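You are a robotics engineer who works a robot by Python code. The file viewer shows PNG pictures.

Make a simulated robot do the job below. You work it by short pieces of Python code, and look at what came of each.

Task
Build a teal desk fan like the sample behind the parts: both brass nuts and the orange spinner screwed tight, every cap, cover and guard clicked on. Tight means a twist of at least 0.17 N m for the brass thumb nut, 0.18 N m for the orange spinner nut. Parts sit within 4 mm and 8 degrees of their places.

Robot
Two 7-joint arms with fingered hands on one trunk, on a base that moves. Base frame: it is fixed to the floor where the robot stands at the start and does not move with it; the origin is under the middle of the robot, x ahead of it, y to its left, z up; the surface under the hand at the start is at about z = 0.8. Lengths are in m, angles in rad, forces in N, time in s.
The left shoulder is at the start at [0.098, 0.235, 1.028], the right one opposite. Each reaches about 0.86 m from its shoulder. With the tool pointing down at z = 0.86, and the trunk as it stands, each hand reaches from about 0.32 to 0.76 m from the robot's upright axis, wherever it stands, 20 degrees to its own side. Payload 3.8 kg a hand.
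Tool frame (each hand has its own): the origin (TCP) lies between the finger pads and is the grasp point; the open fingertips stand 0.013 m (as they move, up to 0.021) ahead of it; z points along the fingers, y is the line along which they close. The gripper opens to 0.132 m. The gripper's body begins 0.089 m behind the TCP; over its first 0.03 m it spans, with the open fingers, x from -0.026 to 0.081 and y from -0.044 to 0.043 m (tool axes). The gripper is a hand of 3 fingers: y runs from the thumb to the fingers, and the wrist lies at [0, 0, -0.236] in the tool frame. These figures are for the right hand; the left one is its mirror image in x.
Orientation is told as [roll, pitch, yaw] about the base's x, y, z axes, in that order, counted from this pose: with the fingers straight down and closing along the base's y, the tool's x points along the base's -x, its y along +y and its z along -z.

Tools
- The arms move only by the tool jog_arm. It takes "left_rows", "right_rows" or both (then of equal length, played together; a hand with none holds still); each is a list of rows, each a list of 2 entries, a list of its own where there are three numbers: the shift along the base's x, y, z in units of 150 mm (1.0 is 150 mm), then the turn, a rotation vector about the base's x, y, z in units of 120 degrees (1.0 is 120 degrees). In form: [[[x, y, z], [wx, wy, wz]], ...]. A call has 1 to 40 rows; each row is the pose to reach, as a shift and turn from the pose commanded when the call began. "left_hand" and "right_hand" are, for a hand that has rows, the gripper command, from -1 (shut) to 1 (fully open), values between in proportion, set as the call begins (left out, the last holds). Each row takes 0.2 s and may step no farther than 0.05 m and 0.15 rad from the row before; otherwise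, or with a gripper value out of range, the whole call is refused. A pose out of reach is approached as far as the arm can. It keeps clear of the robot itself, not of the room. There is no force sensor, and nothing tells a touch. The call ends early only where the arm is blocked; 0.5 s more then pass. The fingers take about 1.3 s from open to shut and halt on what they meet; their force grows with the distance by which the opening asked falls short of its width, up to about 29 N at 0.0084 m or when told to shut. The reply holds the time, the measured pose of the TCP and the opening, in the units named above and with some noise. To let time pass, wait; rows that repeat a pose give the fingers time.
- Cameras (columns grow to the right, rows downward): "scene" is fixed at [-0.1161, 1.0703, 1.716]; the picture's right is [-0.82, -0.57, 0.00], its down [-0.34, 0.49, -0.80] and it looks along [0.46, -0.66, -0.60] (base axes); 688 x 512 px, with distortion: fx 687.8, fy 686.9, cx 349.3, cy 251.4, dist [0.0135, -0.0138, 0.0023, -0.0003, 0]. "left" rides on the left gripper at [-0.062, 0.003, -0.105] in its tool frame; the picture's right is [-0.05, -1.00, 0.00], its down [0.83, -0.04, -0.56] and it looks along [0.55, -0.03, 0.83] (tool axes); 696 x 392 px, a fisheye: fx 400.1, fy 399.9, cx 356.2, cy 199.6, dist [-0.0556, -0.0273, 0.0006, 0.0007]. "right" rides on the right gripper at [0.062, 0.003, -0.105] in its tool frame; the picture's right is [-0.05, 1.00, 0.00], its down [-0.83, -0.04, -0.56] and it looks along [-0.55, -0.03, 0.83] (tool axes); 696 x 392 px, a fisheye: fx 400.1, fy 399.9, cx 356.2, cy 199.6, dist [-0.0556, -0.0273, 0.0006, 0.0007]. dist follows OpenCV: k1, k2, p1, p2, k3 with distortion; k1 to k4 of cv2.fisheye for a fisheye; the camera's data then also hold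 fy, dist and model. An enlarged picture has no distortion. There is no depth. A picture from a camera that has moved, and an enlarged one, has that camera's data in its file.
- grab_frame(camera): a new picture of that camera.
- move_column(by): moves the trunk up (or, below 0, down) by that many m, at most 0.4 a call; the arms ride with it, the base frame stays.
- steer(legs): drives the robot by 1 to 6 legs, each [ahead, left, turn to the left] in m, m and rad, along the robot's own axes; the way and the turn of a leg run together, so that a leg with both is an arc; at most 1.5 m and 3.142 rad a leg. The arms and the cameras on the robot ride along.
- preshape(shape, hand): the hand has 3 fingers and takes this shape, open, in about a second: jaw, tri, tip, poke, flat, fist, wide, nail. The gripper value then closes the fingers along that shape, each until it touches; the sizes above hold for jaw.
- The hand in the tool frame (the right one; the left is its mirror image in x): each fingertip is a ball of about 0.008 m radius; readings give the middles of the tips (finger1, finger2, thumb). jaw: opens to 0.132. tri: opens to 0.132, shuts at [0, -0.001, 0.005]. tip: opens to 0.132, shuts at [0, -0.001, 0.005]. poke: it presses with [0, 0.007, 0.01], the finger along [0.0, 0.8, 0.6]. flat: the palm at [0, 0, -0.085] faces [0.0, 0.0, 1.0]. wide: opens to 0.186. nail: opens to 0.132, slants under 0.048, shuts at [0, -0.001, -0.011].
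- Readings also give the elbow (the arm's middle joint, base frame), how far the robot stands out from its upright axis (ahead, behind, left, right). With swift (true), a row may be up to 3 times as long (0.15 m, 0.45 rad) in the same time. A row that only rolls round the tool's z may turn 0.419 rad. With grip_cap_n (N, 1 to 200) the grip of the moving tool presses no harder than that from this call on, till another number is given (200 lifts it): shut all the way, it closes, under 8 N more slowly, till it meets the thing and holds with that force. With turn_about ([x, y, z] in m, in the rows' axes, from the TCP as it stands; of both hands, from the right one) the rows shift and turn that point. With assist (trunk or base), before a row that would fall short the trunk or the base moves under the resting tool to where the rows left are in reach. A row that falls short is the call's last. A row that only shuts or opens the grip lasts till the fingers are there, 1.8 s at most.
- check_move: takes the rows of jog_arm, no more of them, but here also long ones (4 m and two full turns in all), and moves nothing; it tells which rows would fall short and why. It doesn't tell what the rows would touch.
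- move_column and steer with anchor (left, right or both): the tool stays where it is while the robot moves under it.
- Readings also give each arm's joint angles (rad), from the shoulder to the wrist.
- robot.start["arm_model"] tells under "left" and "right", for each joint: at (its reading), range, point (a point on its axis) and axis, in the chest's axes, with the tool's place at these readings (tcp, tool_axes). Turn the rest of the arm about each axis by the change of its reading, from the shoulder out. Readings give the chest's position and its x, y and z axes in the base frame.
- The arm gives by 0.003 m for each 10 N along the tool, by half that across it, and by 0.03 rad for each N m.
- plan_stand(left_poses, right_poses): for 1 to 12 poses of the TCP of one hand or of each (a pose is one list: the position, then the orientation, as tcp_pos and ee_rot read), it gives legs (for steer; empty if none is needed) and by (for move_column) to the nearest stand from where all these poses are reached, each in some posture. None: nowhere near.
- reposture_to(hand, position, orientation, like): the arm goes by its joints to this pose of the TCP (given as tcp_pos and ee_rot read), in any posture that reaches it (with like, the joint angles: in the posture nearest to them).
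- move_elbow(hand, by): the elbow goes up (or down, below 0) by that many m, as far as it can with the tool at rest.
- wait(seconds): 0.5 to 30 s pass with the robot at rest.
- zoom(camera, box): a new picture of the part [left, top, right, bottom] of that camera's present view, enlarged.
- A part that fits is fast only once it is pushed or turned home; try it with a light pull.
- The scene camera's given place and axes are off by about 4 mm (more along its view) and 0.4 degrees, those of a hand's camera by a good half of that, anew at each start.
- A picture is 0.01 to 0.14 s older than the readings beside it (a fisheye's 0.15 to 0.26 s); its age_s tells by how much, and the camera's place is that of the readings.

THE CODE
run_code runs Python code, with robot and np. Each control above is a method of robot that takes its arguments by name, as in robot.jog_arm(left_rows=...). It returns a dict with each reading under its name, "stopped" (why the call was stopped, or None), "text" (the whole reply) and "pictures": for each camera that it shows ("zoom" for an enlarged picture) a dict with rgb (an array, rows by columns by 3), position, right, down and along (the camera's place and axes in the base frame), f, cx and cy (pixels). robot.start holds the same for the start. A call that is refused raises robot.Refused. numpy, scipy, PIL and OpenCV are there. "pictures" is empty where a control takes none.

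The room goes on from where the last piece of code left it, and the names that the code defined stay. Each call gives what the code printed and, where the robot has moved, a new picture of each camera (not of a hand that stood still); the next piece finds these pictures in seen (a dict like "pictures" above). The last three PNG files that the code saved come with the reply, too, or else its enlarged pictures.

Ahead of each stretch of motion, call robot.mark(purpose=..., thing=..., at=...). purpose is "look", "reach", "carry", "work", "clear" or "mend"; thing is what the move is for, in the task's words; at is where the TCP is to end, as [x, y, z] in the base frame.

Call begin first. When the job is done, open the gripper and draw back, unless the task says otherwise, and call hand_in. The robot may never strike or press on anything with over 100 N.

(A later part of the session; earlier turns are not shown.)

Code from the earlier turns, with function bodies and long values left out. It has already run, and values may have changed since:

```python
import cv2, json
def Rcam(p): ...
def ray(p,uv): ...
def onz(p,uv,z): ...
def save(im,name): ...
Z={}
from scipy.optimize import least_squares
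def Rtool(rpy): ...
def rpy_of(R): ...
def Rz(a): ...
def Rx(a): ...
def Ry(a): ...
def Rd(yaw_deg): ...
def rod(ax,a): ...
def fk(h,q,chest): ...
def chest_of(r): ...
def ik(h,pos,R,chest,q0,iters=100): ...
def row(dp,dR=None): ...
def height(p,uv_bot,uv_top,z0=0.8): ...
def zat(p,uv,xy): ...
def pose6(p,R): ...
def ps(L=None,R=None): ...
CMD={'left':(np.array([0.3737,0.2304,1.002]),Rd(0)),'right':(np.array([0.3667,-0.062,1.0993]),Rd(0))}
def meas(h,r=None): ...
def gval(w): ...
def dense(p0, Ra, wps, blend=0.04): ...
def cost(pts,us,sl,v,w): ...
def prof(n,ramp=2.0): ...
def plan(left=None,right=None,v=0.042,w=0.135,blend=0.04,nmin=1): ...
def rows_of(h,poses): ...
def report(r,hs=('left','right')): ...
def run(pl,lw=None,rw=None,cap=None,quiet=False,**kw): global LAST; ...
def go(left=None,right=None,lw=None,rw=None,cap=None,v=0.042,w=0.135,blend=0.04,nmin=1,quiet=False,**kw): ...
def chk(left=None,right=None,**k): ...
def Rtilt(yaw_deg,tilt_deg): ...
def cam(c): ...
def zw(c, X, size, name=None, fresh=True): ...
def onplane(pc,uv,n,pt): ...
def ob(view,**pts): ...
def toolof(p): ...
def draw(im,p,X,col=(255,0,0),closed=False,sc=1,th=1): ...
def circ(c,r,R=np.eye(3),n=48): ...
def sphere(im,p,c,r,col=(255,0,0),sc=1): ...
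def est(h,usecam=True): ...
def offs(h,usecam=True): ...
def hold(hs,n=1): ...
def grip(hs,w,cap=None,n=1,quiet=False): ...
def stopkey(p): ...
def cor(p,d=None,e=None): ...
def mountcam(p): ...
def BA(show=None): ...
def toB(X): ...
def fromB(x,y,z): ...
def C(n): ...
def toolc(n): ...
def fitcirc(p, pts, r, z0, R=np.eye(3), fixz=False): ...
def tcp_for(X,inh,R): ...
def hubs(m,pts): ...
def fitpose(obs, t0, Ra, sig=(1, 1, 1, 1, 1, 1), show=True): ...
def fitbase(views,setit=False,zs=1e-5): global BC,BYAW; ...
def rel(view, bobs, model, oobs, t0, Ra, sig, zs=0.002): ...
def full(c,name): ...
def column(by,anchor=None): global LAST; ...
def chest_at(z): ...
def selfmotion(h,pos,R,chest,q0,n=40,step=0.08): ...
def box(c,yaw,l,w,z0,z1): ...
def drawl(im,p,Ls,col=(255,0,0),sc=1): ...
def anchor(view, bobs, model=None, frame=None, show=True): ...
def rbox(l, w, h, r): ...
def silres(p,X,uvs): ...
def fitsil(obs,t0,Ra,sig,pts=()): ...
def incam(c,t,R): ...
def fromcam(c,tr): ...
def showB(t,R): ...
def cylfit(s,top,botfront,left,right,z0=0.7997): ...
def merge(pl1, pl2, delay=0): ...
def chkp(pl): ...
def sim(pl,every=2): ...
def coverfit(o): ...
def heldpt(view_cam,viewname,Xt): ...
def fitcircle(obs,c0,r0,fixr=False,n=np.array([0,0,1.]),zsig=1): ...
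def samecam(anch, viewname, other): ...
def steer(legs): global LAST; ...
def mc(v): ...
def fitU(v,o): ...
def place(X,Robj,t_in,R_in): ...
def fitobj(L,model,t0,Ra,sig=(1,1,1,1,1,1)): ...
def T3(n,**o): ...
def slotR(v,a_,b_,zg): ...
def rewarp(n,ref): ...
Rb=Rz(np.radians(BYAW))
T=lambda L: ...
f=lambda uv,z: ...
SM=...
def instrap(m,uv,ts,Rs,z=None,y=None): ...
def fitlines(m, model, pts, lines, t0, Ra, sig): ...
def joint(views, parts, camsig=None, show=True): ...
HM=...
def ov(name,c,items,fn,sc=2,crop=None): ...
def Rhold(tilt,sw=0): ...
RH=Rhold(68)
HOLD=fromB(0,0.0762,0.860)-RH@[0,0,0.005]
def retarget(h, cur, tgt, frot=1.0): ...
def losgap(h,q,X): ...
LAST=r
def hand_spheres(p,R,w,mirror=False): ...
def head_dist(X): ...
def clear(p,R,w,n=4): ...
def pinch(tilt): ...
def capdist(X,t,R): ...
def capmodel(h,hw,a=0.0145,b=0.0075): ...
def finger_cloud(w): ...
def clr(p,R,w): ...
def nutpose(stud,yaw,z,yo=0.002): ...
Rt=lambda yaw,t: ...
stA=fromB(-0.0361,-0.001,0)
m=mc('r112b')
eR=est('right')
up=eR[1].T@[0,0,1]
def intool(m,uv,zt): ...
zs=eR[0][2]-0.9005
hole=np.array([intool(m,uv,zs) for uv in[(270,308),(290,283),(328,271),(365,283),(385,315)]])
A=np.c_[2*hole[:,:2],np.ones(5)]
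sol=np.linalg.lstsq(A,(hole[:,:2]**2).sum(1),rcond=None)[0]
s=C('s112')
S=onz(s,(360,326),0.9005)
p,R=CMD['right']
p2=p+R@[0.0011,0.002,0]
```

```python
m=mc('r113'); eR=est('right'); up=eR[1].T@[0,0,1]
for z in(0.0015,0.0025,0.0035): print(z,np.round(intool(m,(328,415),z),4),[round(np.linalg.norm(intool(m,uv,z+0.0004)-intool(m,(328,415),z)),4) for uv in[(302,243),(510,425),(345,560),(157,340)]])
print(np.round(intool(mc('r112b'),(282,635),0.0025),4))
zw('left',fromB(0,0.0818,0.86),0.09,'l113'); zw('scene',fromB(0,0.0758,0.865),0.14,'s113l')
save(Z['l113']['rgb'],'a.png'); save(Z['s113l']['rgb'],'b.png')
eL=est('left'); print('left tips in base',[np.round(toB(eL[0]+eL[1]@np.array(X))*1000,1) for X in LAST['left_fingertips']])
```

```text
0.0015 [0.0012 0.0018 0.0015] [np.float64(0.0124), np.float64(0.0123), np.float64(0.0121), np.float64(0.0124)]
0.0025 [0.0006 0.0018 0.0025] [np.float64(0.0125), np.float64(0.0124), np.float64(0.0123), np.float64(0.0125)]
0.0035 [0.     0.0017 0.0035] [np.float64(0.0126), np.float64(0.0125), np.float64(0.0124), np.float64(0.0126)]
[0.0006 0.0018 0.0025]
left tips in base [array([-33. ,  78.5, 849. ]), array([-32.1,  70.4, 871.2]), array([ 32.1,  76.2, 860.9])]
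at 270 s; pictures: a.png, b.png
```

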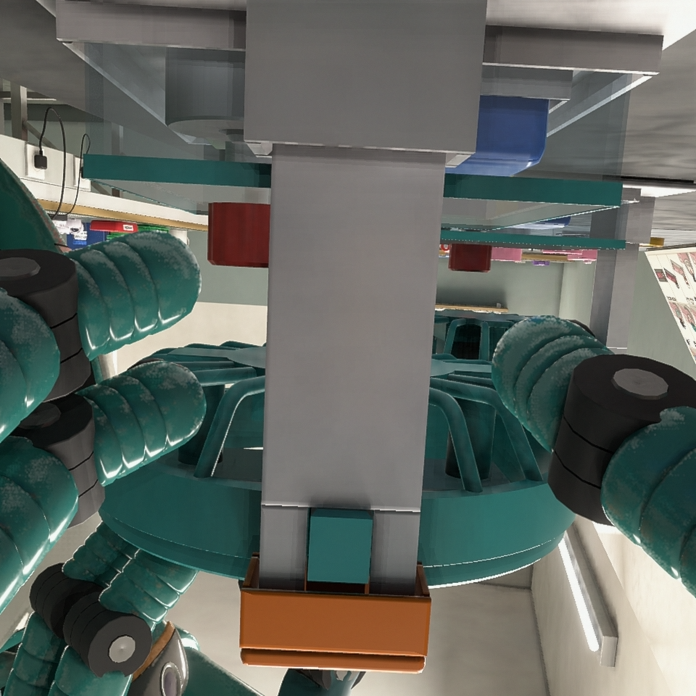

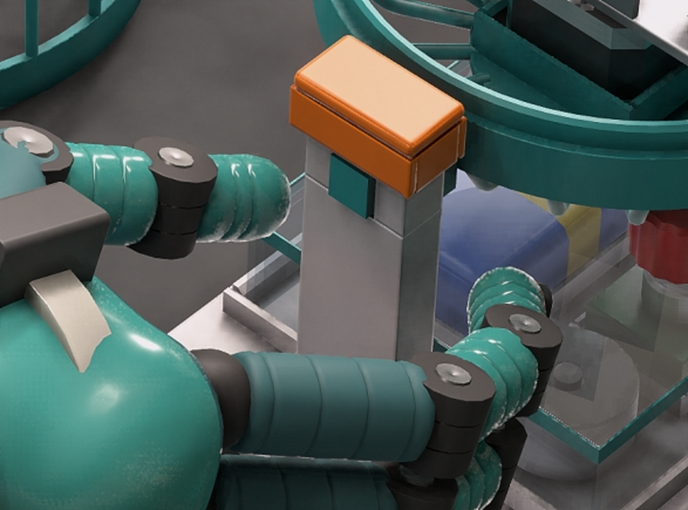

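```python
robot.mark(purpose='work',thing='brass thumb nut: steady the fan (left hand), set the nut on its thread',at=(CMD['right'][0]-[0,0,0.003]).tolist())
HOLD2=HOLD+Rb@[0.0005,0.0013,0]
run({'left':[(HOLD2,RH)]*4},lw=0.020,cap=15)
p,R=CMD['right']
run({'right':[(p-[0,0,z],R) for z in(0.0015,0.003)]},cap=8)
zw('right',stA+[0,0,0.915],0.05,'r114'); zw('scene',stA+[0,0,0.915],0.11,'s114'); zw('left',fromB(0,0.0818,0.86),0.09,'l114')
save(Z['r114']['rgb'],'a.png'); save(Z['s114']['rgb'],'b.png'); save(Z['l114']['rgb'],'c.png'); print(est('right')[0])
```

```text
t 271.3 stopped None
  left [0.3089 0.3177 0.8635] err mm [-1.2  1.1  1.6] rpy [-0.2 67.8 79.6] rerr [ 0.003 -0.002 -0.002] w 0.0246 elbow [0.0597, 0.5829, 1.0362]
     q [0.293, 1.133, -0.405, 1.587, -0.813, 1.398, -0.183] tips [[-0.0116, 0.0195, 0.0051], [0.0119, 0.019, 0.0053], [-0.0003, -0.0187, 0.0034]]
t 272.0 stopped None
  right [0.2593 0.2409 0.9222] err mm [-2.4 -1.5 -0.5] rpy [ 0.2  0.  41.9] rerr [ 0.003  0.003 -0.   ] w 0.016 elbow [0.3018, -0.0431, 1.2511]
     q [2.005, 0.073, -1.562, 1.534, 1.784, -1.232, -0.487] tips [[0.0125, 0.0157, 0.0051], [-0.0125, 0.0146, 0.007], [0.0009, -0.0162, 0.0037]]
[0.2591 0.2422 0.9224]
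at 272 s; pictures: scene, right, left, a.png, b.png, c.png
```

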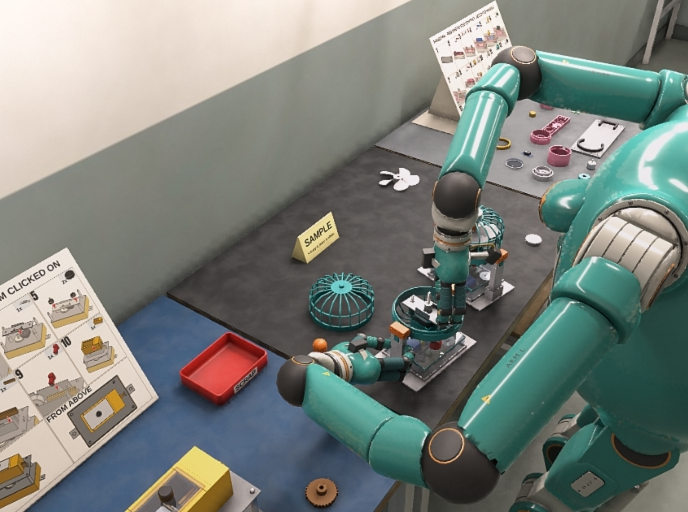

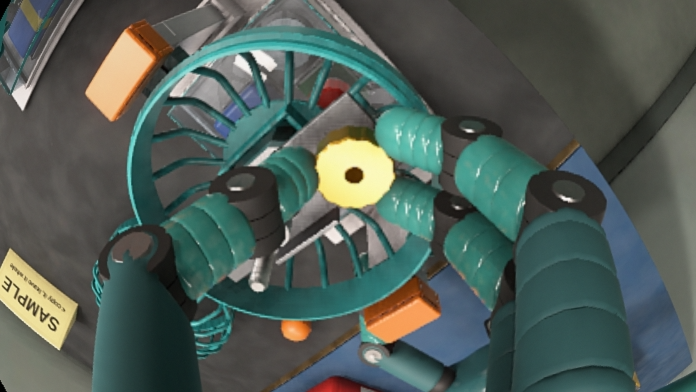

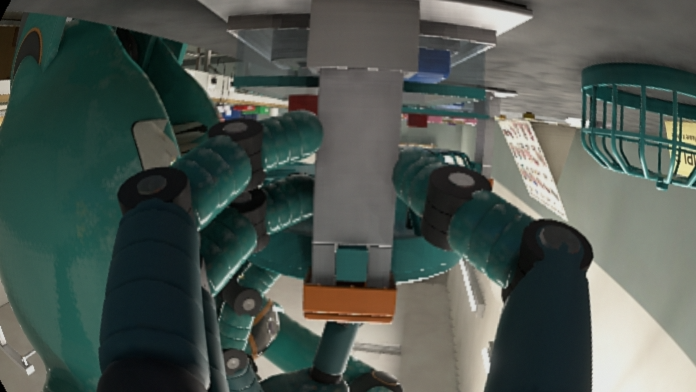

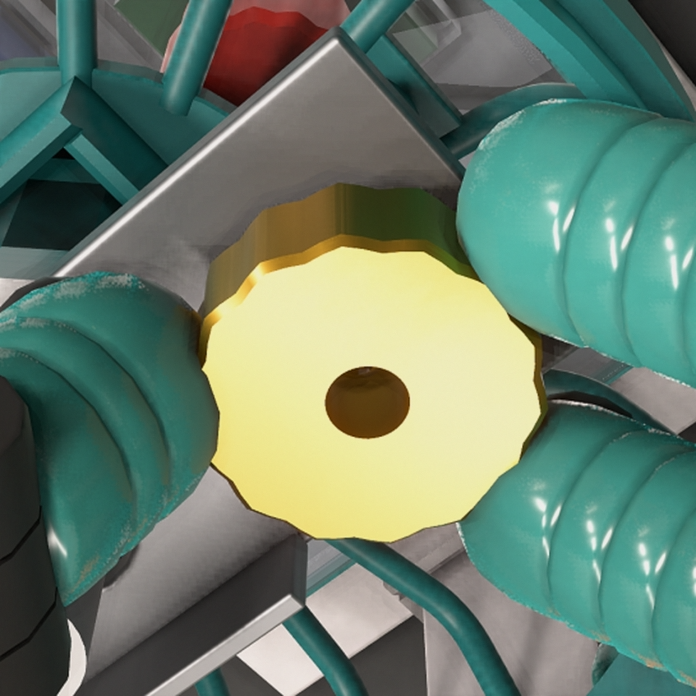

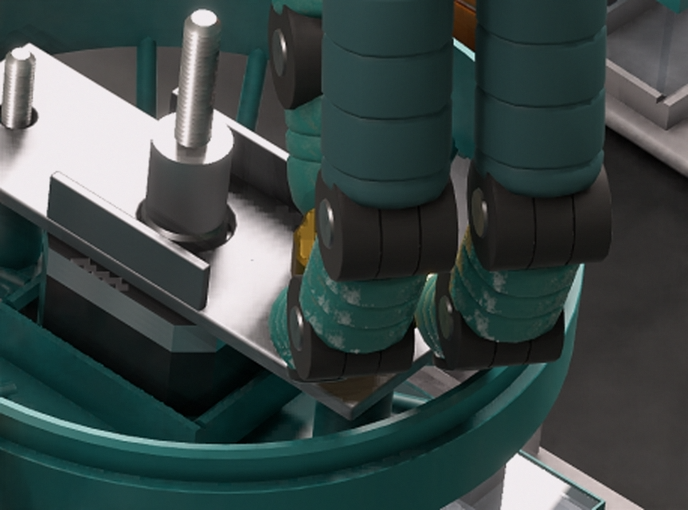

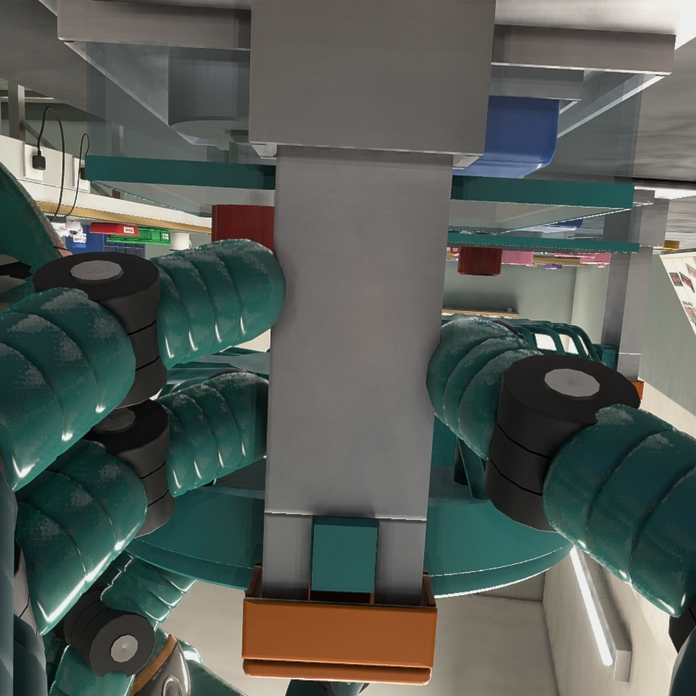

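```python
p,R=CMD['right']
run({'right':[(p+[0,0,z],R) for z in(0.001,0.002,0.002)]},rw=0.027,cap=29)
zw('right',stA+[0,0,0.912],0.05,'r115'); zw('scene',stA+[0,0,0.915],0.11,'s115')
save(Z['r115']['rgb'],'a.png'); save(Z['s115']['rgb'],'b.png'); print(est('right')[0])
```

```text
t 273.1 stopped None
  right [0.2594 0.242  0.9247] err mm [-2.3 -0.4  0. ] rpy [ 0.3 -0.1 41.9] rerr [ 0.004  0.003 -0.   ] w 0.0267 elbow [0.2989, -0.0411, 1.2527]
     q [2.007, 0.075, -1.559, 1.536, 1.785, -1.236, -0.489] tips [[0.0125, 0.0208, 0.005], [-0.0123, 0.0201, 0.0053], [-0.0002, -0.0215, 0.004]]
[0.2596 0.2421 0.9245]
at 273 s; pictures: scene, right, a.png, b.png
```

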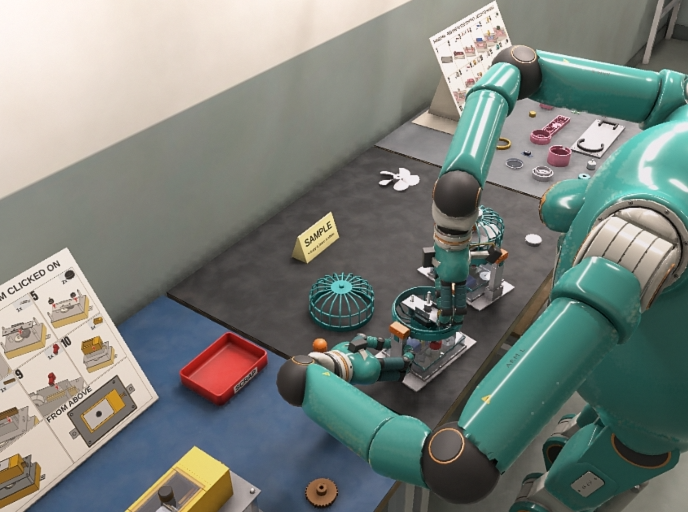

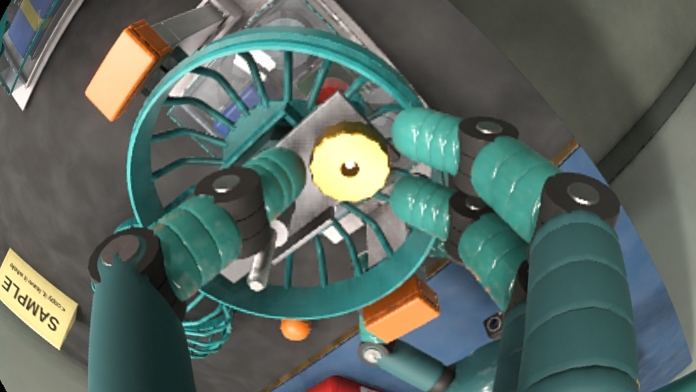

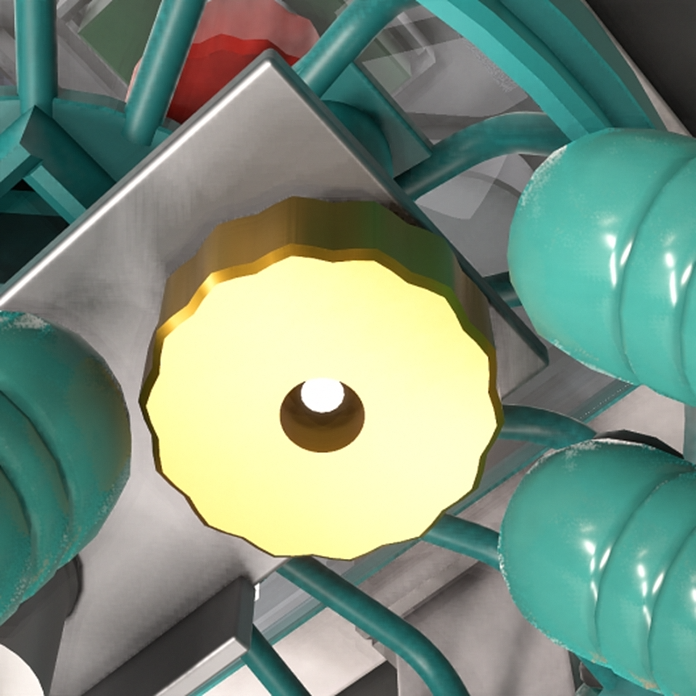

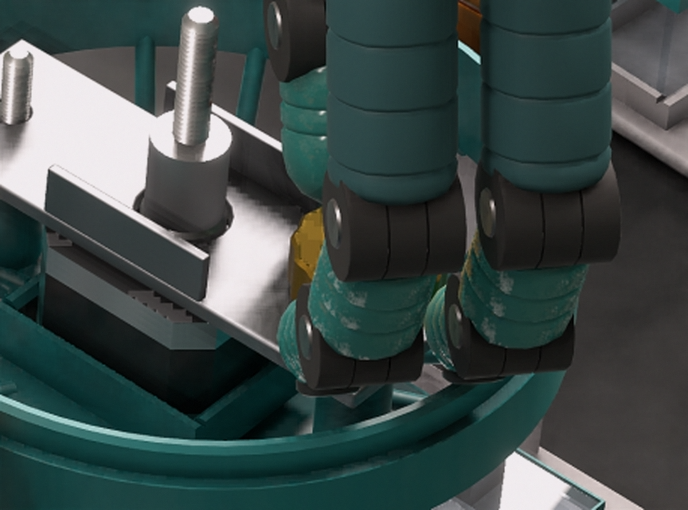

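```python
zw('scene',fromB(-0.01,0,0.905),0.13,'s116'); zw('right',fromB(-0.025,-0.008,0.908),0.07,'r116')
save(Z['r116']['rgb'],'a.png'); save(Z['s116']['rgb'],'b.png')
eR=est('right'); print([np.round(toB(eR[0]+eR[1]@np.array(X))*1000,1) for X in LAST['right_fingertips']], clr(eR[0],eR[1],0.027))
```

```text
[array([-60.3,   2.8, 919.6]), array([-44.5,  22. , 919.3]), array([-19.1, -13.2, 920.4])] (np.float64(2.1), 'f-nail', 'lip')
at 273 s; pictures: a.png, b.png
```

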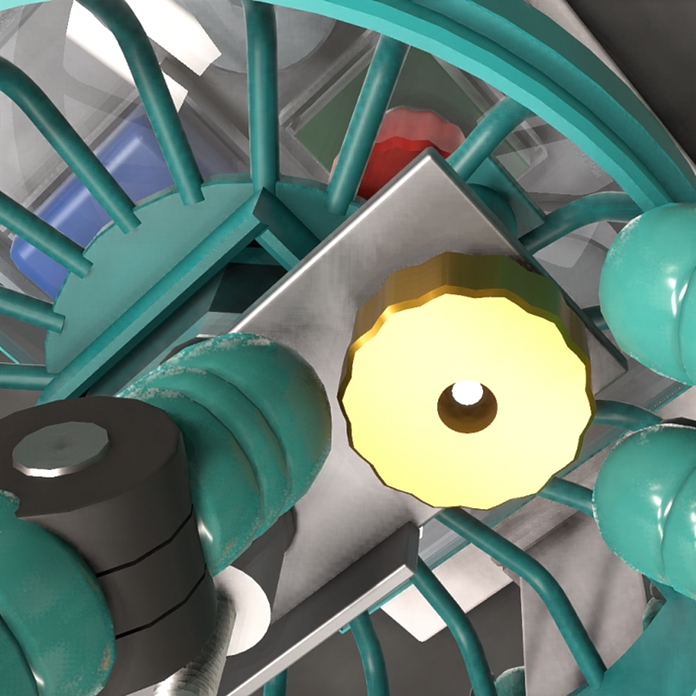

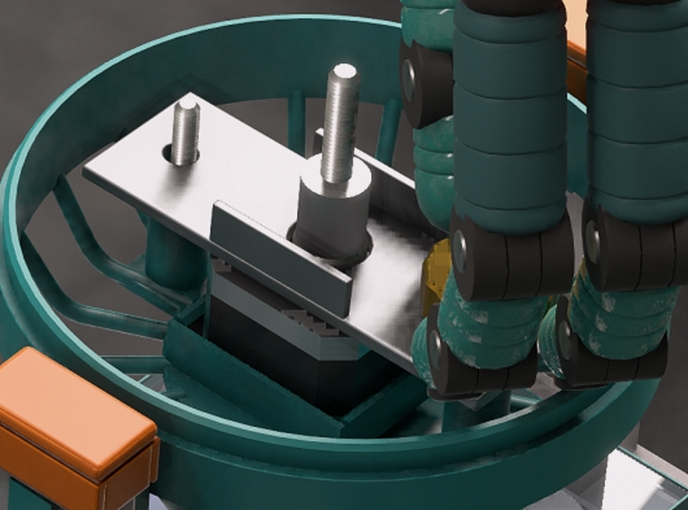

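```python
vR=(C('r116'),[('strap',k,uv) for k,uv in dict(c4=(432,147),c3=(628,366),g3=(415,570)).items()]+[('head','sA',(467,392))],[])
vS=(C('s116'),[('strap',k,uv) for k,uv in dict(c1=(83,166),c2=(190,93),g1=(212,205),g3=(346,281),g2=(321,128)).items()]+[('head','sB',(186,101)),('motor','tip',(344,71))],[])
P6,cs6=joint([vR,vS],dict(head=(HM,fromB(0,-0.0015,0.8985),Rb,[.002,.002,.0002,.01,.01,.01]),motor=(HM,fromB(0.001,-0.0015,0.8985),Rb,[.002,.002,.0002,.005,.005,.01]),strap=(SM,fromB(0,-0.0015,0.90),Rb,[.002,.002,.004,.1,.1,.03])))
vS=(C('s108'),[('strap',k,uv) for k,uv in dict(c2=(28,42),c3=(350,405),c4=(474,311),g1=(47,177),g3=(201,267),g2=(173,90)).items()]+[('head','sB',(18,52)),('motor','tip',(199,14)),('head','sA',(366.5,263))],[])
P7,_=joint([vS],dict(head=(HM,fromB(0,-0.0015,0.8985),Rb,[.001,.001,.0002,.01,.01,.01]),motor=(HM,fromB(0.001,-0.0015,0.8985),Rb,[.002,.002,.0002,.005,.005,.01]),strap=(SM,fromB(0,-0.0015,0.8985),Rb,[.0005,.0005,.004,.1,.1,.03])))
```

```text
res [-2, 1, 2, 1, 0, -3, 0, 0, 1, 0, 0, -1, 0, -1, 1, 1, -2, 1, -1, 1, 0, 0]
head in base mm [  0.8  -1.6 898.6] rpy [ 0. -0. -1.]
motor in base mm [ -0.7  -0.3 898.5] rpy [-0. -0.  0.]
strap in base mm [  0.7  -2.3 899.5] rpy [1.7 0.8 0.8]
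motor in head [-1.6  1.4 -0.1] [-0.  0.  1.]
strap in head [-0.1 -0.6  0.9] [1.7 0.9 1.8]
res [-1, 1, -1, -1, 0, 0, 1, -1, 0, 3, 1, -1, 0, 0, 0, 0, 0, 0]
head in base mm [  0.3  -1.9 898.5] rpy [ 0.  -0.3 -0.1]
motor in base mm [ -0.5  -0.2 898.5] rpy [-0. -0.  0.]
strap in base mm [  0.   -1.5 898.6] rpy [ 1.1  0.2 -0.4]
motor in head [-0.8  1.7 -0. ] [-0.1  0.2  0.1]
strap in head [-0.3  0.4  0.1] [ 1.   0.5 -0.3]
at 273 s; pictures: none, as the robot has not moved
```

```python
import inspect
zw('scene',fromB(-0.0,0,0.91),0.13,'s50')
zw('right',fromB(-0.036,-0.0018,0.912),0.07,'r50')
full('right','r50f')
a=cv2.resize(Z['s50']['rgb'],(700,700)); b=cv2.resize(Z['r50']['rgb'],(700,700))
save(np.hstack([a,b]),'a.png'); save(Z['r50f']['rgb'],'b.png')
print(Z['s50']['rgb'].shape)
print(robot.start['text'])
```

```text
(510, 688, 3)
t: 0.0
left_tcp_pos: [0.3738, 0.2308, 1.0024]
left_ee_rot: [0.001, 0.0, -0.001]
left_width: 0.1319
left_shape: jaw
left_fingertips: [[-0.0113, 0.0741, 0.0051], [0.0121, 0.0746, 0.0051], [0.0003, -0.0752, 0.0041]]
left_joint angles: [1.963, 1.429, -0.639, 2.152, -1.023, 2.011, -0.209]
left_elbow: [0.297, 0.4825, 1.0985]
right_tcp_pos: [0.3672, -0.0618, 1.0994]
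right_ee_rot: [0.0, 0.0, -0.001]
right_width: 0.1318
right_shape: jaw
right_fingertips: [[0.0119, 0.0742, 0.0048], [-0.0128, 0.0743, 0.0048], [0.0002, -0.0754, 0.0037]]
right_joint angles: [2.499, 0.923, -0.942, 1.782, 2.199, -2.011, 0.087]
right_elbow: [0.3676, -0.3218, 1.1923]
trunk travel left (down, up): [-0.325, 0.157]
robot x, y, heading: [-0.0, 0.0012, -0.001]
stands out: [0.462, 0.283, 0.554, 0.393]
chest position: [0.0504, -0.0001, 1.0249]
chest axes: [[0.8578, 0.0, -0.514], [0.0, 1.0, 0.0], [0.514, 0.0, 0.8578]]
at 273 s; pictures: a.png, b.png
```

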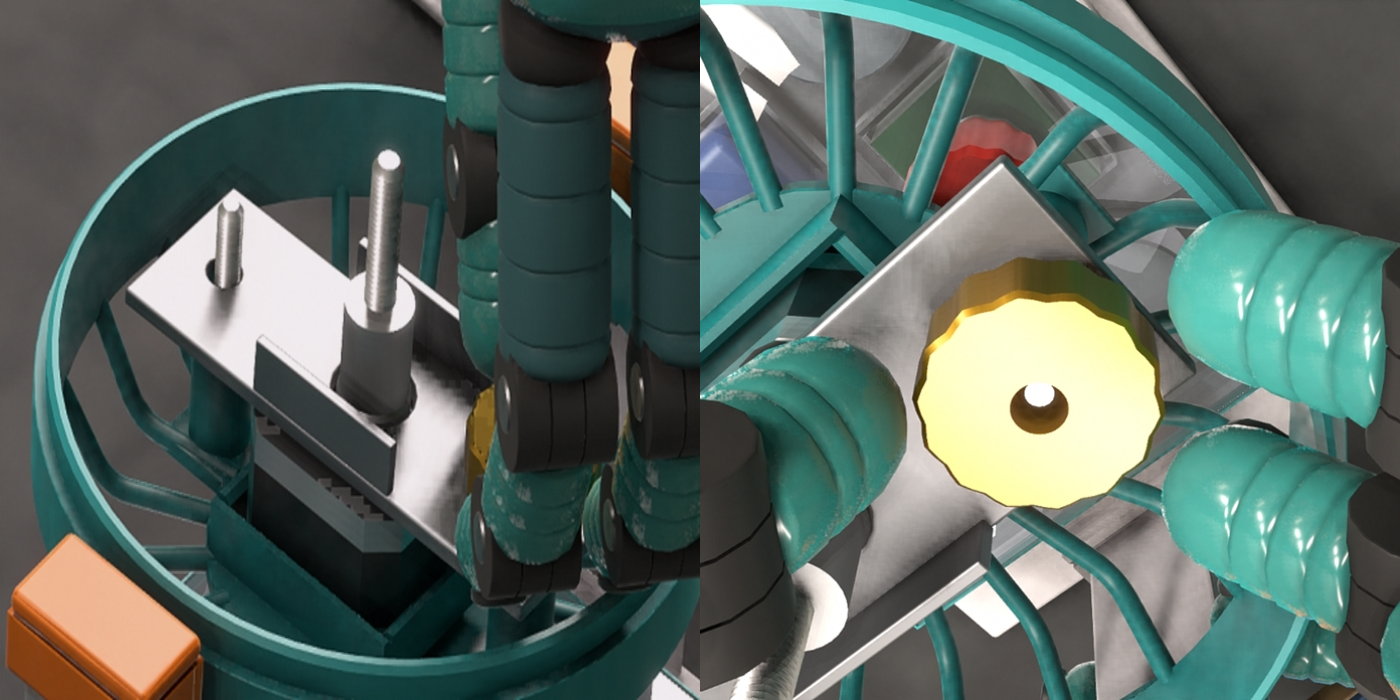

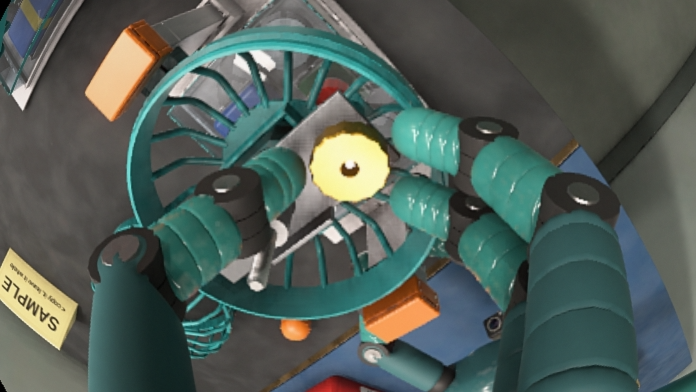

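```python
def nutmask(name,thr=None):
    im=Z[name]['rgb'].astype(int); r,g,b=im[...,0],im[...,1],im[...,2]
    m=((r>235)&(g>215)&(r-b>45)).astype(np.uint8)
    m=cv2.morphologyEx(m,cv2.MORPH_OPEN,np.ones((3,3),np.uint8))
    cs,_=cv2.findContours(m,cv2.RETR_EXTERNAL,cv2.CHAIN_APPROX_NONE); c=max(cs,key=cv2.contourArea)[:,0,:].astype(float)
    return c
c=nutmask('r50'); print(Z['r50']['rgb'].shape,len(c))
m=mc('r50'); print(m['position'],up)
def fitnut(name,r0=0.01225):
    c=nutmask(name)[::4]; m=mc(name)
    def f(x): return [np.linalg.norm(onplane(m,uv,np.array([0,0,1.]),x)-x)-r0 for uv in c]
    s=least_squares(f,[0,0,0.008],loss='soft_l1',f_scale=0.0003,x_scale=0.001)
    P=np.array([onplane(m,uv,np.array([0,0,1.]),s.x)-s.x for uv in nutmask(name)])
    return s.x,P,np.std(s.fun)
x,P,sd=fitnut('r50'); print(x,sd)
import matplotlib; matplotlib.use('Agg'); import matplotlib.pyplot as plt
ang=np.degrees(np.arctan2(P[:,1],P[:,0])); plt.figure(figsize=(12,3)); plt.plot(ang,np.hypot(P[:,0],P[:,1])*1000,'.'); plt.savefig('a.png')
p,R=est('right'); print(p,R@x+p,toB(R@x+p))
sA_=fromB(-0.036,-0.0018,0)
for z in (0.9235,0.9225,0.9215,0.9205):
    print(z,[(o,clr(*nutpose(sA_,-10.1+o,z),0.0185)) for o in (60,52,40,20,0,-20,-35,-42,-48)])
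```

```text
(696, 696, 3) 1123
[ 0.0597  0.0052 -0.0993] [-0.0012  0.0033 -1.    ]
[-0.0041 -0.0001  0.0141] 0.0030120850443658078
Traceback (most recent call last):
  File "code234", line 16, in <module>
    import matplotlib; matplotlib.use('Agg'); import matplotlib.pyplot as plt
    ^^^^^^^^^^^^^^^^^
ModuleNotFoundError: No module named 'matplotlib'
at 273 s; pictures: none, as the robot has not moved
```

```python
im=Z['r50']['rgb']; print([tuple(im[v,u]) for u,v in ((340,330),(260,400),(400,460),(340,275),(240,340),(200,400),(420,350),(120,600))])
def nutmask(name):
    im=cv2.GaussianBlur(Z[name]['rgb'],(0,0),1.2).astype(int); r,g,b=im[...,0],im[...,1],im[...,2]
    m=((r>235)&(g>205)&(g-b>45)).astype(np.uint8)
    m=cv2.morphologyEx(m,cv2.MORPH_OPEN,np.ones((7,7),np.uint8))
    cs,_=cv2.findContours(m,cv2.RETR_EXTERNAL,cv2.CHAIN_APPROX_NONE); c=max(cs,key=cv2.contourArea)[:,0,:].astype(float)
    return c
c=nutmask('r50'); im=Z['r50']['rgb'].copy()
for u,v in c: im[int(v),int(u)]=(255,0,0)
save(im,'a.png')
```

```text
[(np.uint8(255), np.uint8(255), np.uint8(201)), (np.uint8(254), np.uint8(254), np.uint8(197)), (np.uint8(255), np.uint8(255), np.uint8(214)), (np.uint8(71), np.uint8(64), np.uint8(28)), (np.uint8(254), np.uint8(247), np.uint8(126)), (np.uint8(77), np.uint8(73), np.uint8(53)), (np.uint8(254), np.uint8(254), np.uint8(177)), (np.uint8(240), np.uint8(230), np.uint8(222))]
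at 273 s; pictures: a.png
```

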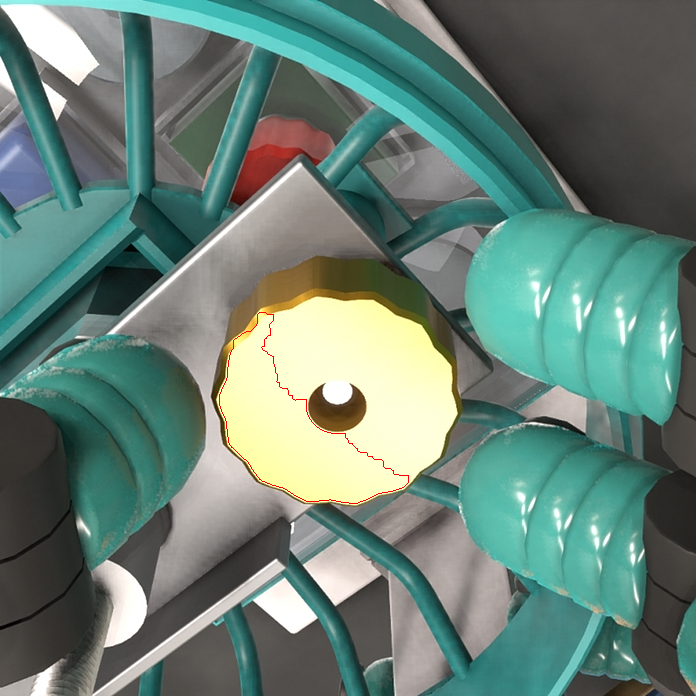

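```python
def nutmask(name):
    im=cv2.GaussianBlur(Z[name]['rgb'],(0,0),1.2).astype(int); r,g,b=im[...,0],im[...,1],im[...,2]
    m=((r>235)&(g>205)&(g-b>22)).astype(np.uint8)
    m=cv2.morphologyEx(m,cv2.MORPH_OPEN,np.ones((7,7),np.uint8))
    cs,_=cv2.findContours(m,cv2.RETR_EXTERNAL,cv2.CHAIN_APPROX_NONE); c=max(cs,key=cv2.contourArea)[:,0,:].astype(float)
    return c
def fitnut(name,r0=0.0117):
    c=nutmask(name); m=mc(name); n=np.array([0,0,1.])
    def f(x): return [np.linalg.norm(onplane(m,uv,n,x)-x)-r0 for uv in c[::4]]
    s=least_squares(f,[0,0,0.008],loss='soft_l1',f_scale=0.0003,x_scale=0.001)
    P=np.array([onplane(m,uv,n,s.x)-s.x for uv in c]); a=np.arctan2(P[:,1],P[:,0]); r=np.hypot(P[:,0],P[:,1])
    sp={k:np.sum((r-r.mean())*np.exp(1j*k*a))/len(a) for k in range(8,26)}
    k=max(sp,key=lambda k:abs(sp[k]))
    return s.x,np.std(s.fun),k,np.degrees(np.angle(sp[k]))/k,abs(sp[k])
print(fitnut('r50'),fitnut('r50',0.012))
x=fitnut('r50')[0]
p,R=est('right'); print(p,R@x+p,toB(R@x+p))
sA_=fromB(-0.036,-0.0018,0)
for z in (0.9235,0.9225,0.9215,0.9205):
    print(z,[(o,clr(*nutpose(sA_,-10.1+o,z),0.0185)) for o in (60,52,40,20,0,-20,-35,-42,-48)])
```

```text
(array([-0.0003,  0.0002,  0.0076]), np.float64(0.00022411897823260395), 14, np.float64(-5.967600752591759), np.float64(0.00012044328210476927)) (array([-0.0018,  0.0001,  0.0103]), np.float64(0.00022987805788663075), 14, np.float64(-5.967682161337295), np.float64(0.00012353702656923187))
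[0.2596 0.2421 0.9245] [0.2596 0.2425 0.9169] [-0.0362  0.0003  0.9169]
0.9235 [(60, (np.float64(1.1), 'f+nail', 'lip')), (52, (np.float64(1.5), 'f+nail', 'lip')), (40, (np.float64(1.7), 'f+nail', 'lip')), (20, (np.float64(0.8), 'f+nail', 'lip')), (0, (np.float64(1.5), 'f+nail', 'lip')), (-20, (np.float64(1.7), 'f-nail', 'flange')), (-35, (np.float64(1.7), 'thnail', 'lip')), (-42, (np.float64(1.7), 'f-DIP', 'shaft')), (-48, (np.float64(-0.6), 'f-nail', 'collar'))]
0.9225 [(60, (np.float64(0.5), 'f+nail', 'lip')), (52, (np.float64(1.0), 'f+nail', 'lip')), (40, (np.float64(1.0), 'thnail', 'flange')), (20, (np.float64(-0.2), 'f+nail', 'lip')), (0, (np.float64(1.0), 'f+nail', 'lip')), (-20, (np.float64(1.3), 'f-nail', 'flange')), (-35, (np.float64(0.7), 'thnail', 'lip')), (-42, (np.float64(0.7), 'thnail', 'lip')), (-48, (np.float64(-0.8), 'f-nail', 'collar'))]
0.9215 [(60, (np.float64(0.1), 'f+tip', 'lip')), (52, (np.float64(0.1), 'f+tip', 'lip')), (40, (np.float64(0.2), 'f+tip', 'lip')), (20, (np.float64(-0.8), 'f+nail', 'lip')), (0, (np.float64(0.9), 'f+nail', 'lip')), (-20, (np.float64(1.3), 'f-nail', 'flange')), (-35, (np.float64(-0.2), 'thnail', 'lip')), (-42, (np.float64(-0.3), 'thnail', 'lip')), (-48, (np.float64(-0.8), 'f-nail', 'collar'))]
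0.9205 [(60, (np.float64(-0.8), 'f+tip', 'lip')), (52, (np.float64(-0.8), 'f+tip', 'lip')), (40, (np.float64(-0.7), 'f+tip', 'lip')), (20, (np.float64(-0.8), 'f+nail', 'lip')), (0, (np.float64(0.9), 'f+nail', 'lip')), (-20, (np.float64(0.8), 'f-tip', 'flange')), (-35, (np.float64(-0.6), 'thnail', 'lip')), (-42, (np.float64(-0.8), 'thnail', 'lip')), (-48, (np.float64(-0.8), 'f-nail', 'collar'))]
at 273 s; pictures: none, as the robot has not moved
```

```python
AX=CMD['right'][0]+CMD['right'][1]@[0.0003,0.0006,0]; AX[2]=0; print(AX)
def np_(off,z,ax=None,yo=0.002):
    return nutpose(AX if ax is None else ax,-10.1+off,z,yo)
def arc(o0,o1,z0,z1,step=8.0,ax=None,yo=0.002):
    n=int(np.ceil(abs(o1-o0)/step))+1; s=prof(n,1.0)[0]
    return [np_(o0+(o1-o0)*u,z0+(z1-z0)*u,ax,yo) for u in s]
def look(n,X=None):
    zw('right',fromB(-0.036,-0.0018,0.912) if X is None else X,0.07,'r'+n)
    try:
        x,sd,k,ph,amp=fitnut('r'+n); p,R=meas('right'); print('nut in tool',x,'sd',round(sd,5),'k',k,'phase',round(ph,1),'top z',round((p+R@x)[2],4))
    except Exception as e: print('nofit',e)
robot.mark(purpose='work',thing='brass thumb nut',at=np_(-40,0.9222)[0].tolist())
r=run({'right':[np_(52,0.9235),np_(52,0.9226),np_(52,0.9226),np_(52,0.9226)]},rw=0.010,cap=10)
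look('51')
r=run({'right':arc(52,-40,0.9226,0.9222)})
look('52'); zw('scene',fromB(-0.0,0,0.91),0.13,'s52')
def side(names,fn='a.png',h=600):
    save(np.hstack([cv2.resize(Z[n]['rgb'],(int(Z[n]['rgb'].shape[1]*h/Z[n]['rgb'].shape[0]),h),interpolation=cv2.INTER_CUBIC) for n in names]),fn)
side(['r51','r52','s52'])
```

```text
[0.261  0.2427 0.    ]
t 274.2 stopped None
  right [0.2593 0.2407 0.9213] err mm [-3.1 -0.5 -1.3] rpy [ 0.2 -0.1 41.9] rerr [ 0.004  0.002 -0.   ] w 0.0191 elbow [0.3036, -0.0417, 1.2514]
     q [2.002, 0.075, -1.564, 1.538, 1.78, -1.232, -0.487] tips [[0.0121, 0.0168, 0.0047], [-0.0115, 0.016, 0.0051], [0.0004, -0.0169, 0.0033]]
nut in tool [0.0001 0.002  0.0065] sd 0.00054 k 14 phase -6.5 top z 0.9148
t 277.2 stopped None
  right [0.2572 0.2402 0.9214] err mm [-2.3 -1.2 -0.8] rpy [  0.   -0.2 -50.4] rerr [-0.003 -0.003 -0.006] w 0.0185 elbow [0.2867, -0.0298, 1.2843]
     q [2.14, 0.066, -1.679, 1.548, 1.925, -1.098, 1.096] tips [[0.0124, 0.0174, 0.004], [-0.0119, 0.015, 0.0042], [-0.0005, -0.017, 0.0042]]
nut in tool [ 0.0506  0.0125 -0.0993] sd 0.0 k 25 phase -2.6 top z 1.0204
at 277 s; pictures: scene, right
```

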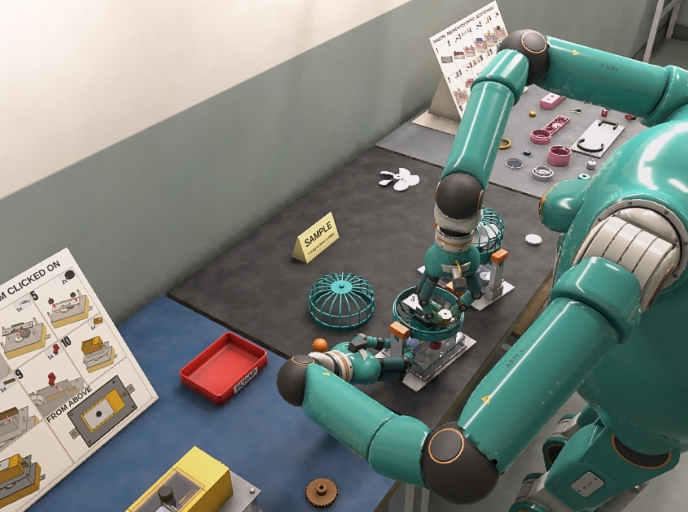

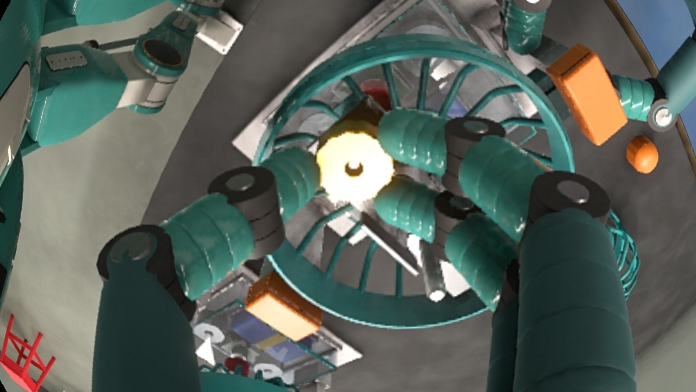

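View a.png

```text
The path a.png is not an absolute path, it should start with `/`. Maybe you meant /a.png?
```

```python
side(['r51','r52','s52'])
```

```text
at 277 s; pictures: none, as the robot has not moved
```

```python
side(['r51','r52'],'a.png',h=696); save(Z['s52']['rgb'],'b.png')
```

```text
at 277 s; pictures: a.png, b.png
```

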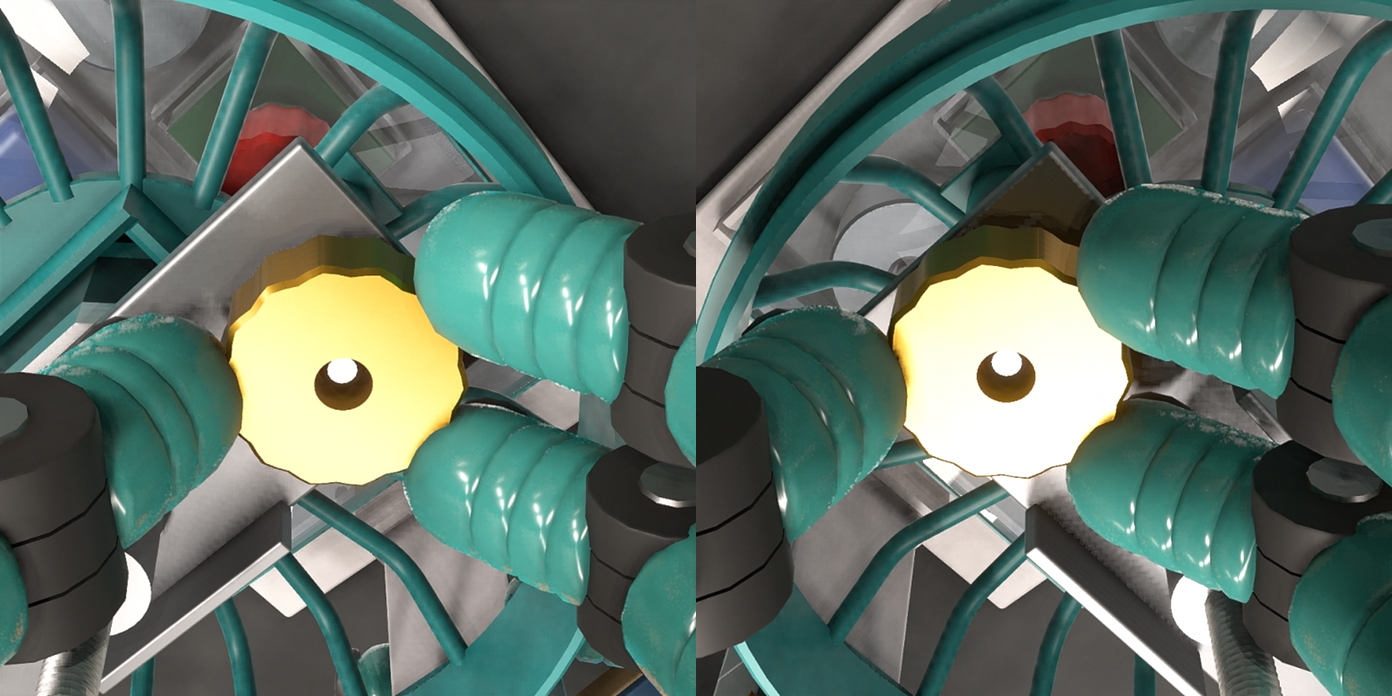

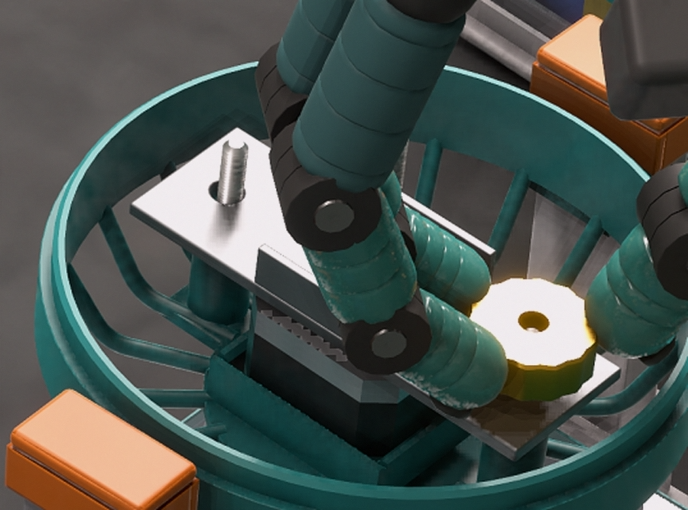

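```python
def back(o0,o1,z0,z1,lift=0.003,ax=None):
    n=int(np.ceil(abs(o1-o0)/8.0))+1; s=prof(n,1.0)[0]
    return [np_(o0+(o1-o0)*u,z0+(z1-z0)*u+lift*min(1,np.sin(np.pi*u)*2.0),ax) for u in s]
print([clr(p-[0.0024,0.001,0.0008],R,0.0255) for p,R in back(-40,54,0.9225,0.923)])
def hole(n,X=None):
    X=fromB(-0.036,-0.0005,0.9145) if X is None else X
    zw('right',X,0.034,'h'+n)
hole('52')
def stroke(n,o0=54,o1=-40,z=0.9225,cap=10,rw=0.010,wo=0.026,ax=None):
    cur=np.degrees(rpy_of(CMD['right'][1])[2])+10.1
    run({'right':[CMD['right']]+back(cur,o0,CMD['right'][0][2],z+0.0005,ax=ax)},rw=wo,quiet=True)
    r=run({'right':[np_(o0,z+0.0005,ax)]+arc(o0,o1,z+0.0005,z,ax=ax)},rw=rw,cap=cap)
    hole(n); return r
stroke('53'); zw('scene',fromB(-0.036,0,0.91),0.06,'s53')
side(['h52','h53'],'a.png',h=696); save(Z['s53']['rgb'],'b.png')
```

```text
[(np.float64(0.7), 'f-nail', 'flange'), (np.float64(1.5), 'f-nail', 'flange'), (np.float64(2.0), 'f-nail', 'flange'), (np.float64(3.2), 'f+nail', 'lip'), (np.float64(2.3), 'f+nail', 'lip'), (np.float64(2.3), 'f+nail', 'lip'), (np.float64(2.7), 'f+nail', 'lip'), (np.float64(3.4), 'f+tip', 'lip'), (np.float64(2.6), 'f+nail', 'lip'), (np.float64(2.5), 'f+nail', 'lip'), (np.float64(1.8), 'f+nail', 'lip'), (np.float64(0.4), 'f+nail', 'lip'), (np.float64(0.1), 'f+nail', 'lip')]
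t 285.2 stopped None
  right [0.2576 0.2415 0.9241] err mm [-1.9  0.1  1.6] rpy [  0.1   0.1 -50.4] rerr [ 0.002 -0.001 -0.005] w 0.0171 elbow [0.288, -0.0288, 1.2874]
     q [2.138, 0.066, -1.676, 1.543, 1.927, -1.1, 1.091] tips [[0.012, 0.0138, 0.0026], [-0.0119, 0.0178, 0.006], [-0.0007, -0.017, 0.0042]]
at 285 s; pictures: scene, a.png, b.png
```

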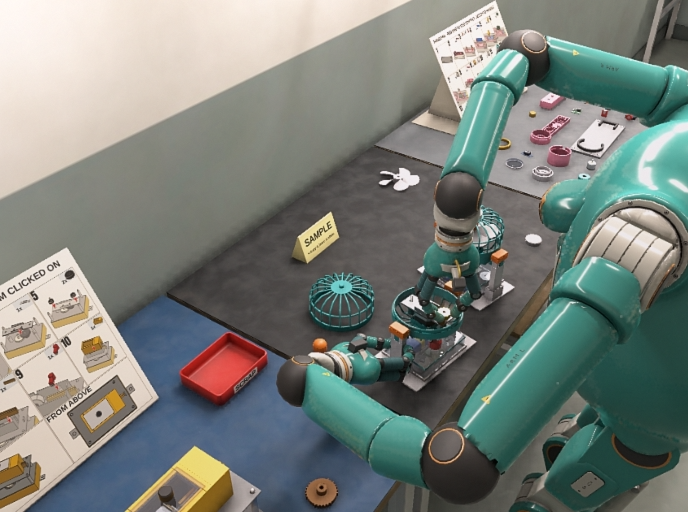

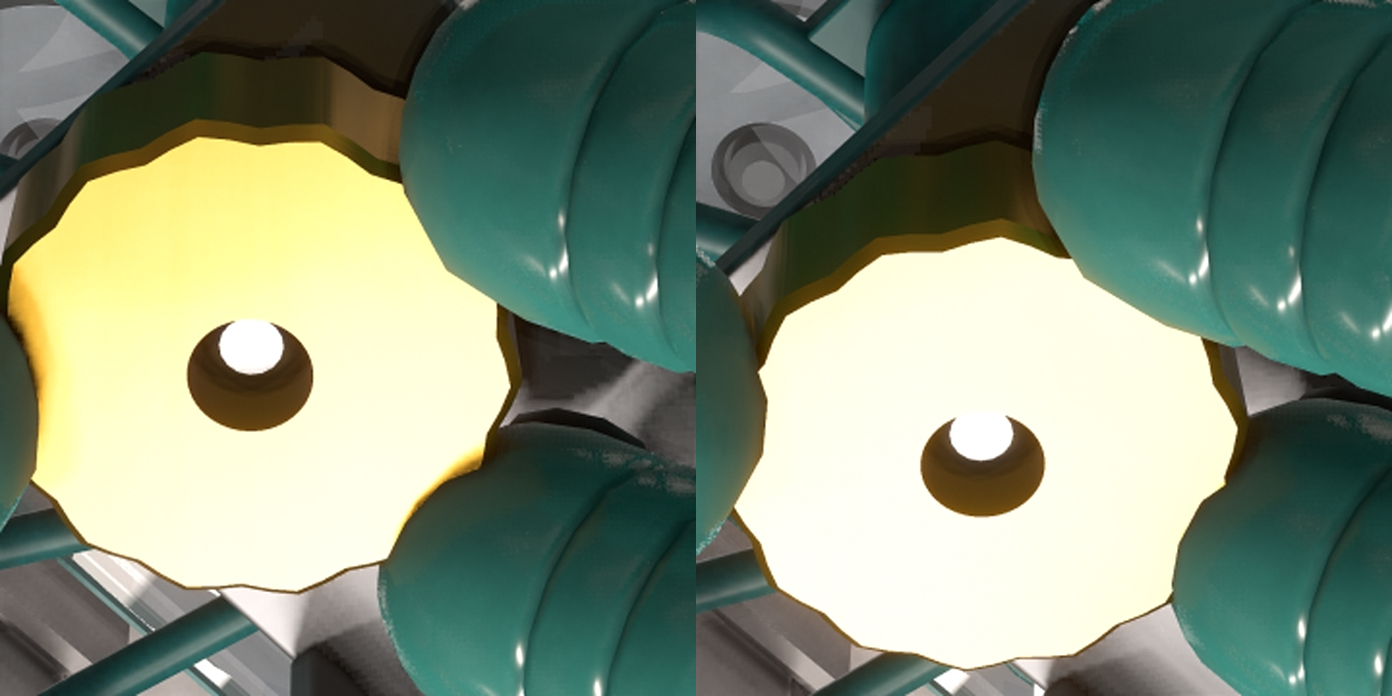

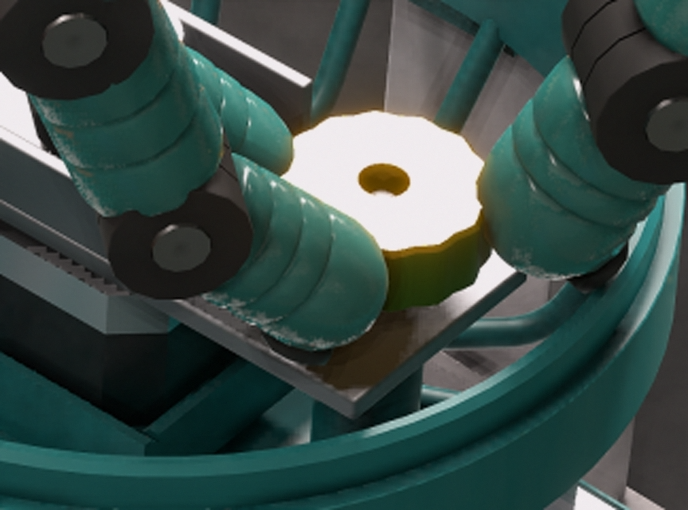

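```python
zw('scene',fromB(-0.0,0,0.91),0.13,'s53b')
side(['s52','s53b'],'a.png',h=510)
a=Z['s52']['rgb']; b=Z['s53b']['rgb']
g=np.dstack([cv2.cvtColor(a,cv2.COLOR_RGB2GRAY),cv2.cvtColor(b,cv2.COLOR_RGB2GRAY),cv2.cvtColor(b,cv2.COLOR_RGB2GRAY)])
save(cv2.resize(g,None,fx=2,fy=2),'b.png')
zw('right',fromB(-0.036,-0.0018,0.912),0.07,'r53'); side(['r52','r53'],'c.png',h=696)
report(LAST)
```

```text
t 285.2 stopped None
  left [0.3097 0.3165 0.8632] err mm [-0.4 -0.1  1.3] rpy [-0.3 67.7 79.5] rerr [ 0.005 -0.003 -0.002] w 0.0242 elbow [0.0638, 0.5832, 1.0349]
     q [0.293, 1.136, -0.401, 1.588, -0.812, 1.398, -0.183] tips [[-0.0116, 0.0195, 0.0051], [0.0119, 0.019, 0.0053], [-0.0003, -0.0187, 0.0034]]
  right [0.2576 0.2415 0.9241] err mm [-1.9  0.1  1.6] rpy [  0.1   0.1 -50.4] rerr [ 0.002 -0.001 -0.005] w 0.0171 elbow [0.288, -0.0288, 1.2874]
     q [2.138, 0.066, -1.676, 1.543, 1.927, -1.1, 1.091] tips [[0.012, 0.0138, 0.0026], [-0.0119, 0.0178, 0.006], [-0.0007, -0.017, 0.0042]]
at 285 s; pictures: a.png, b.png, c.png
```

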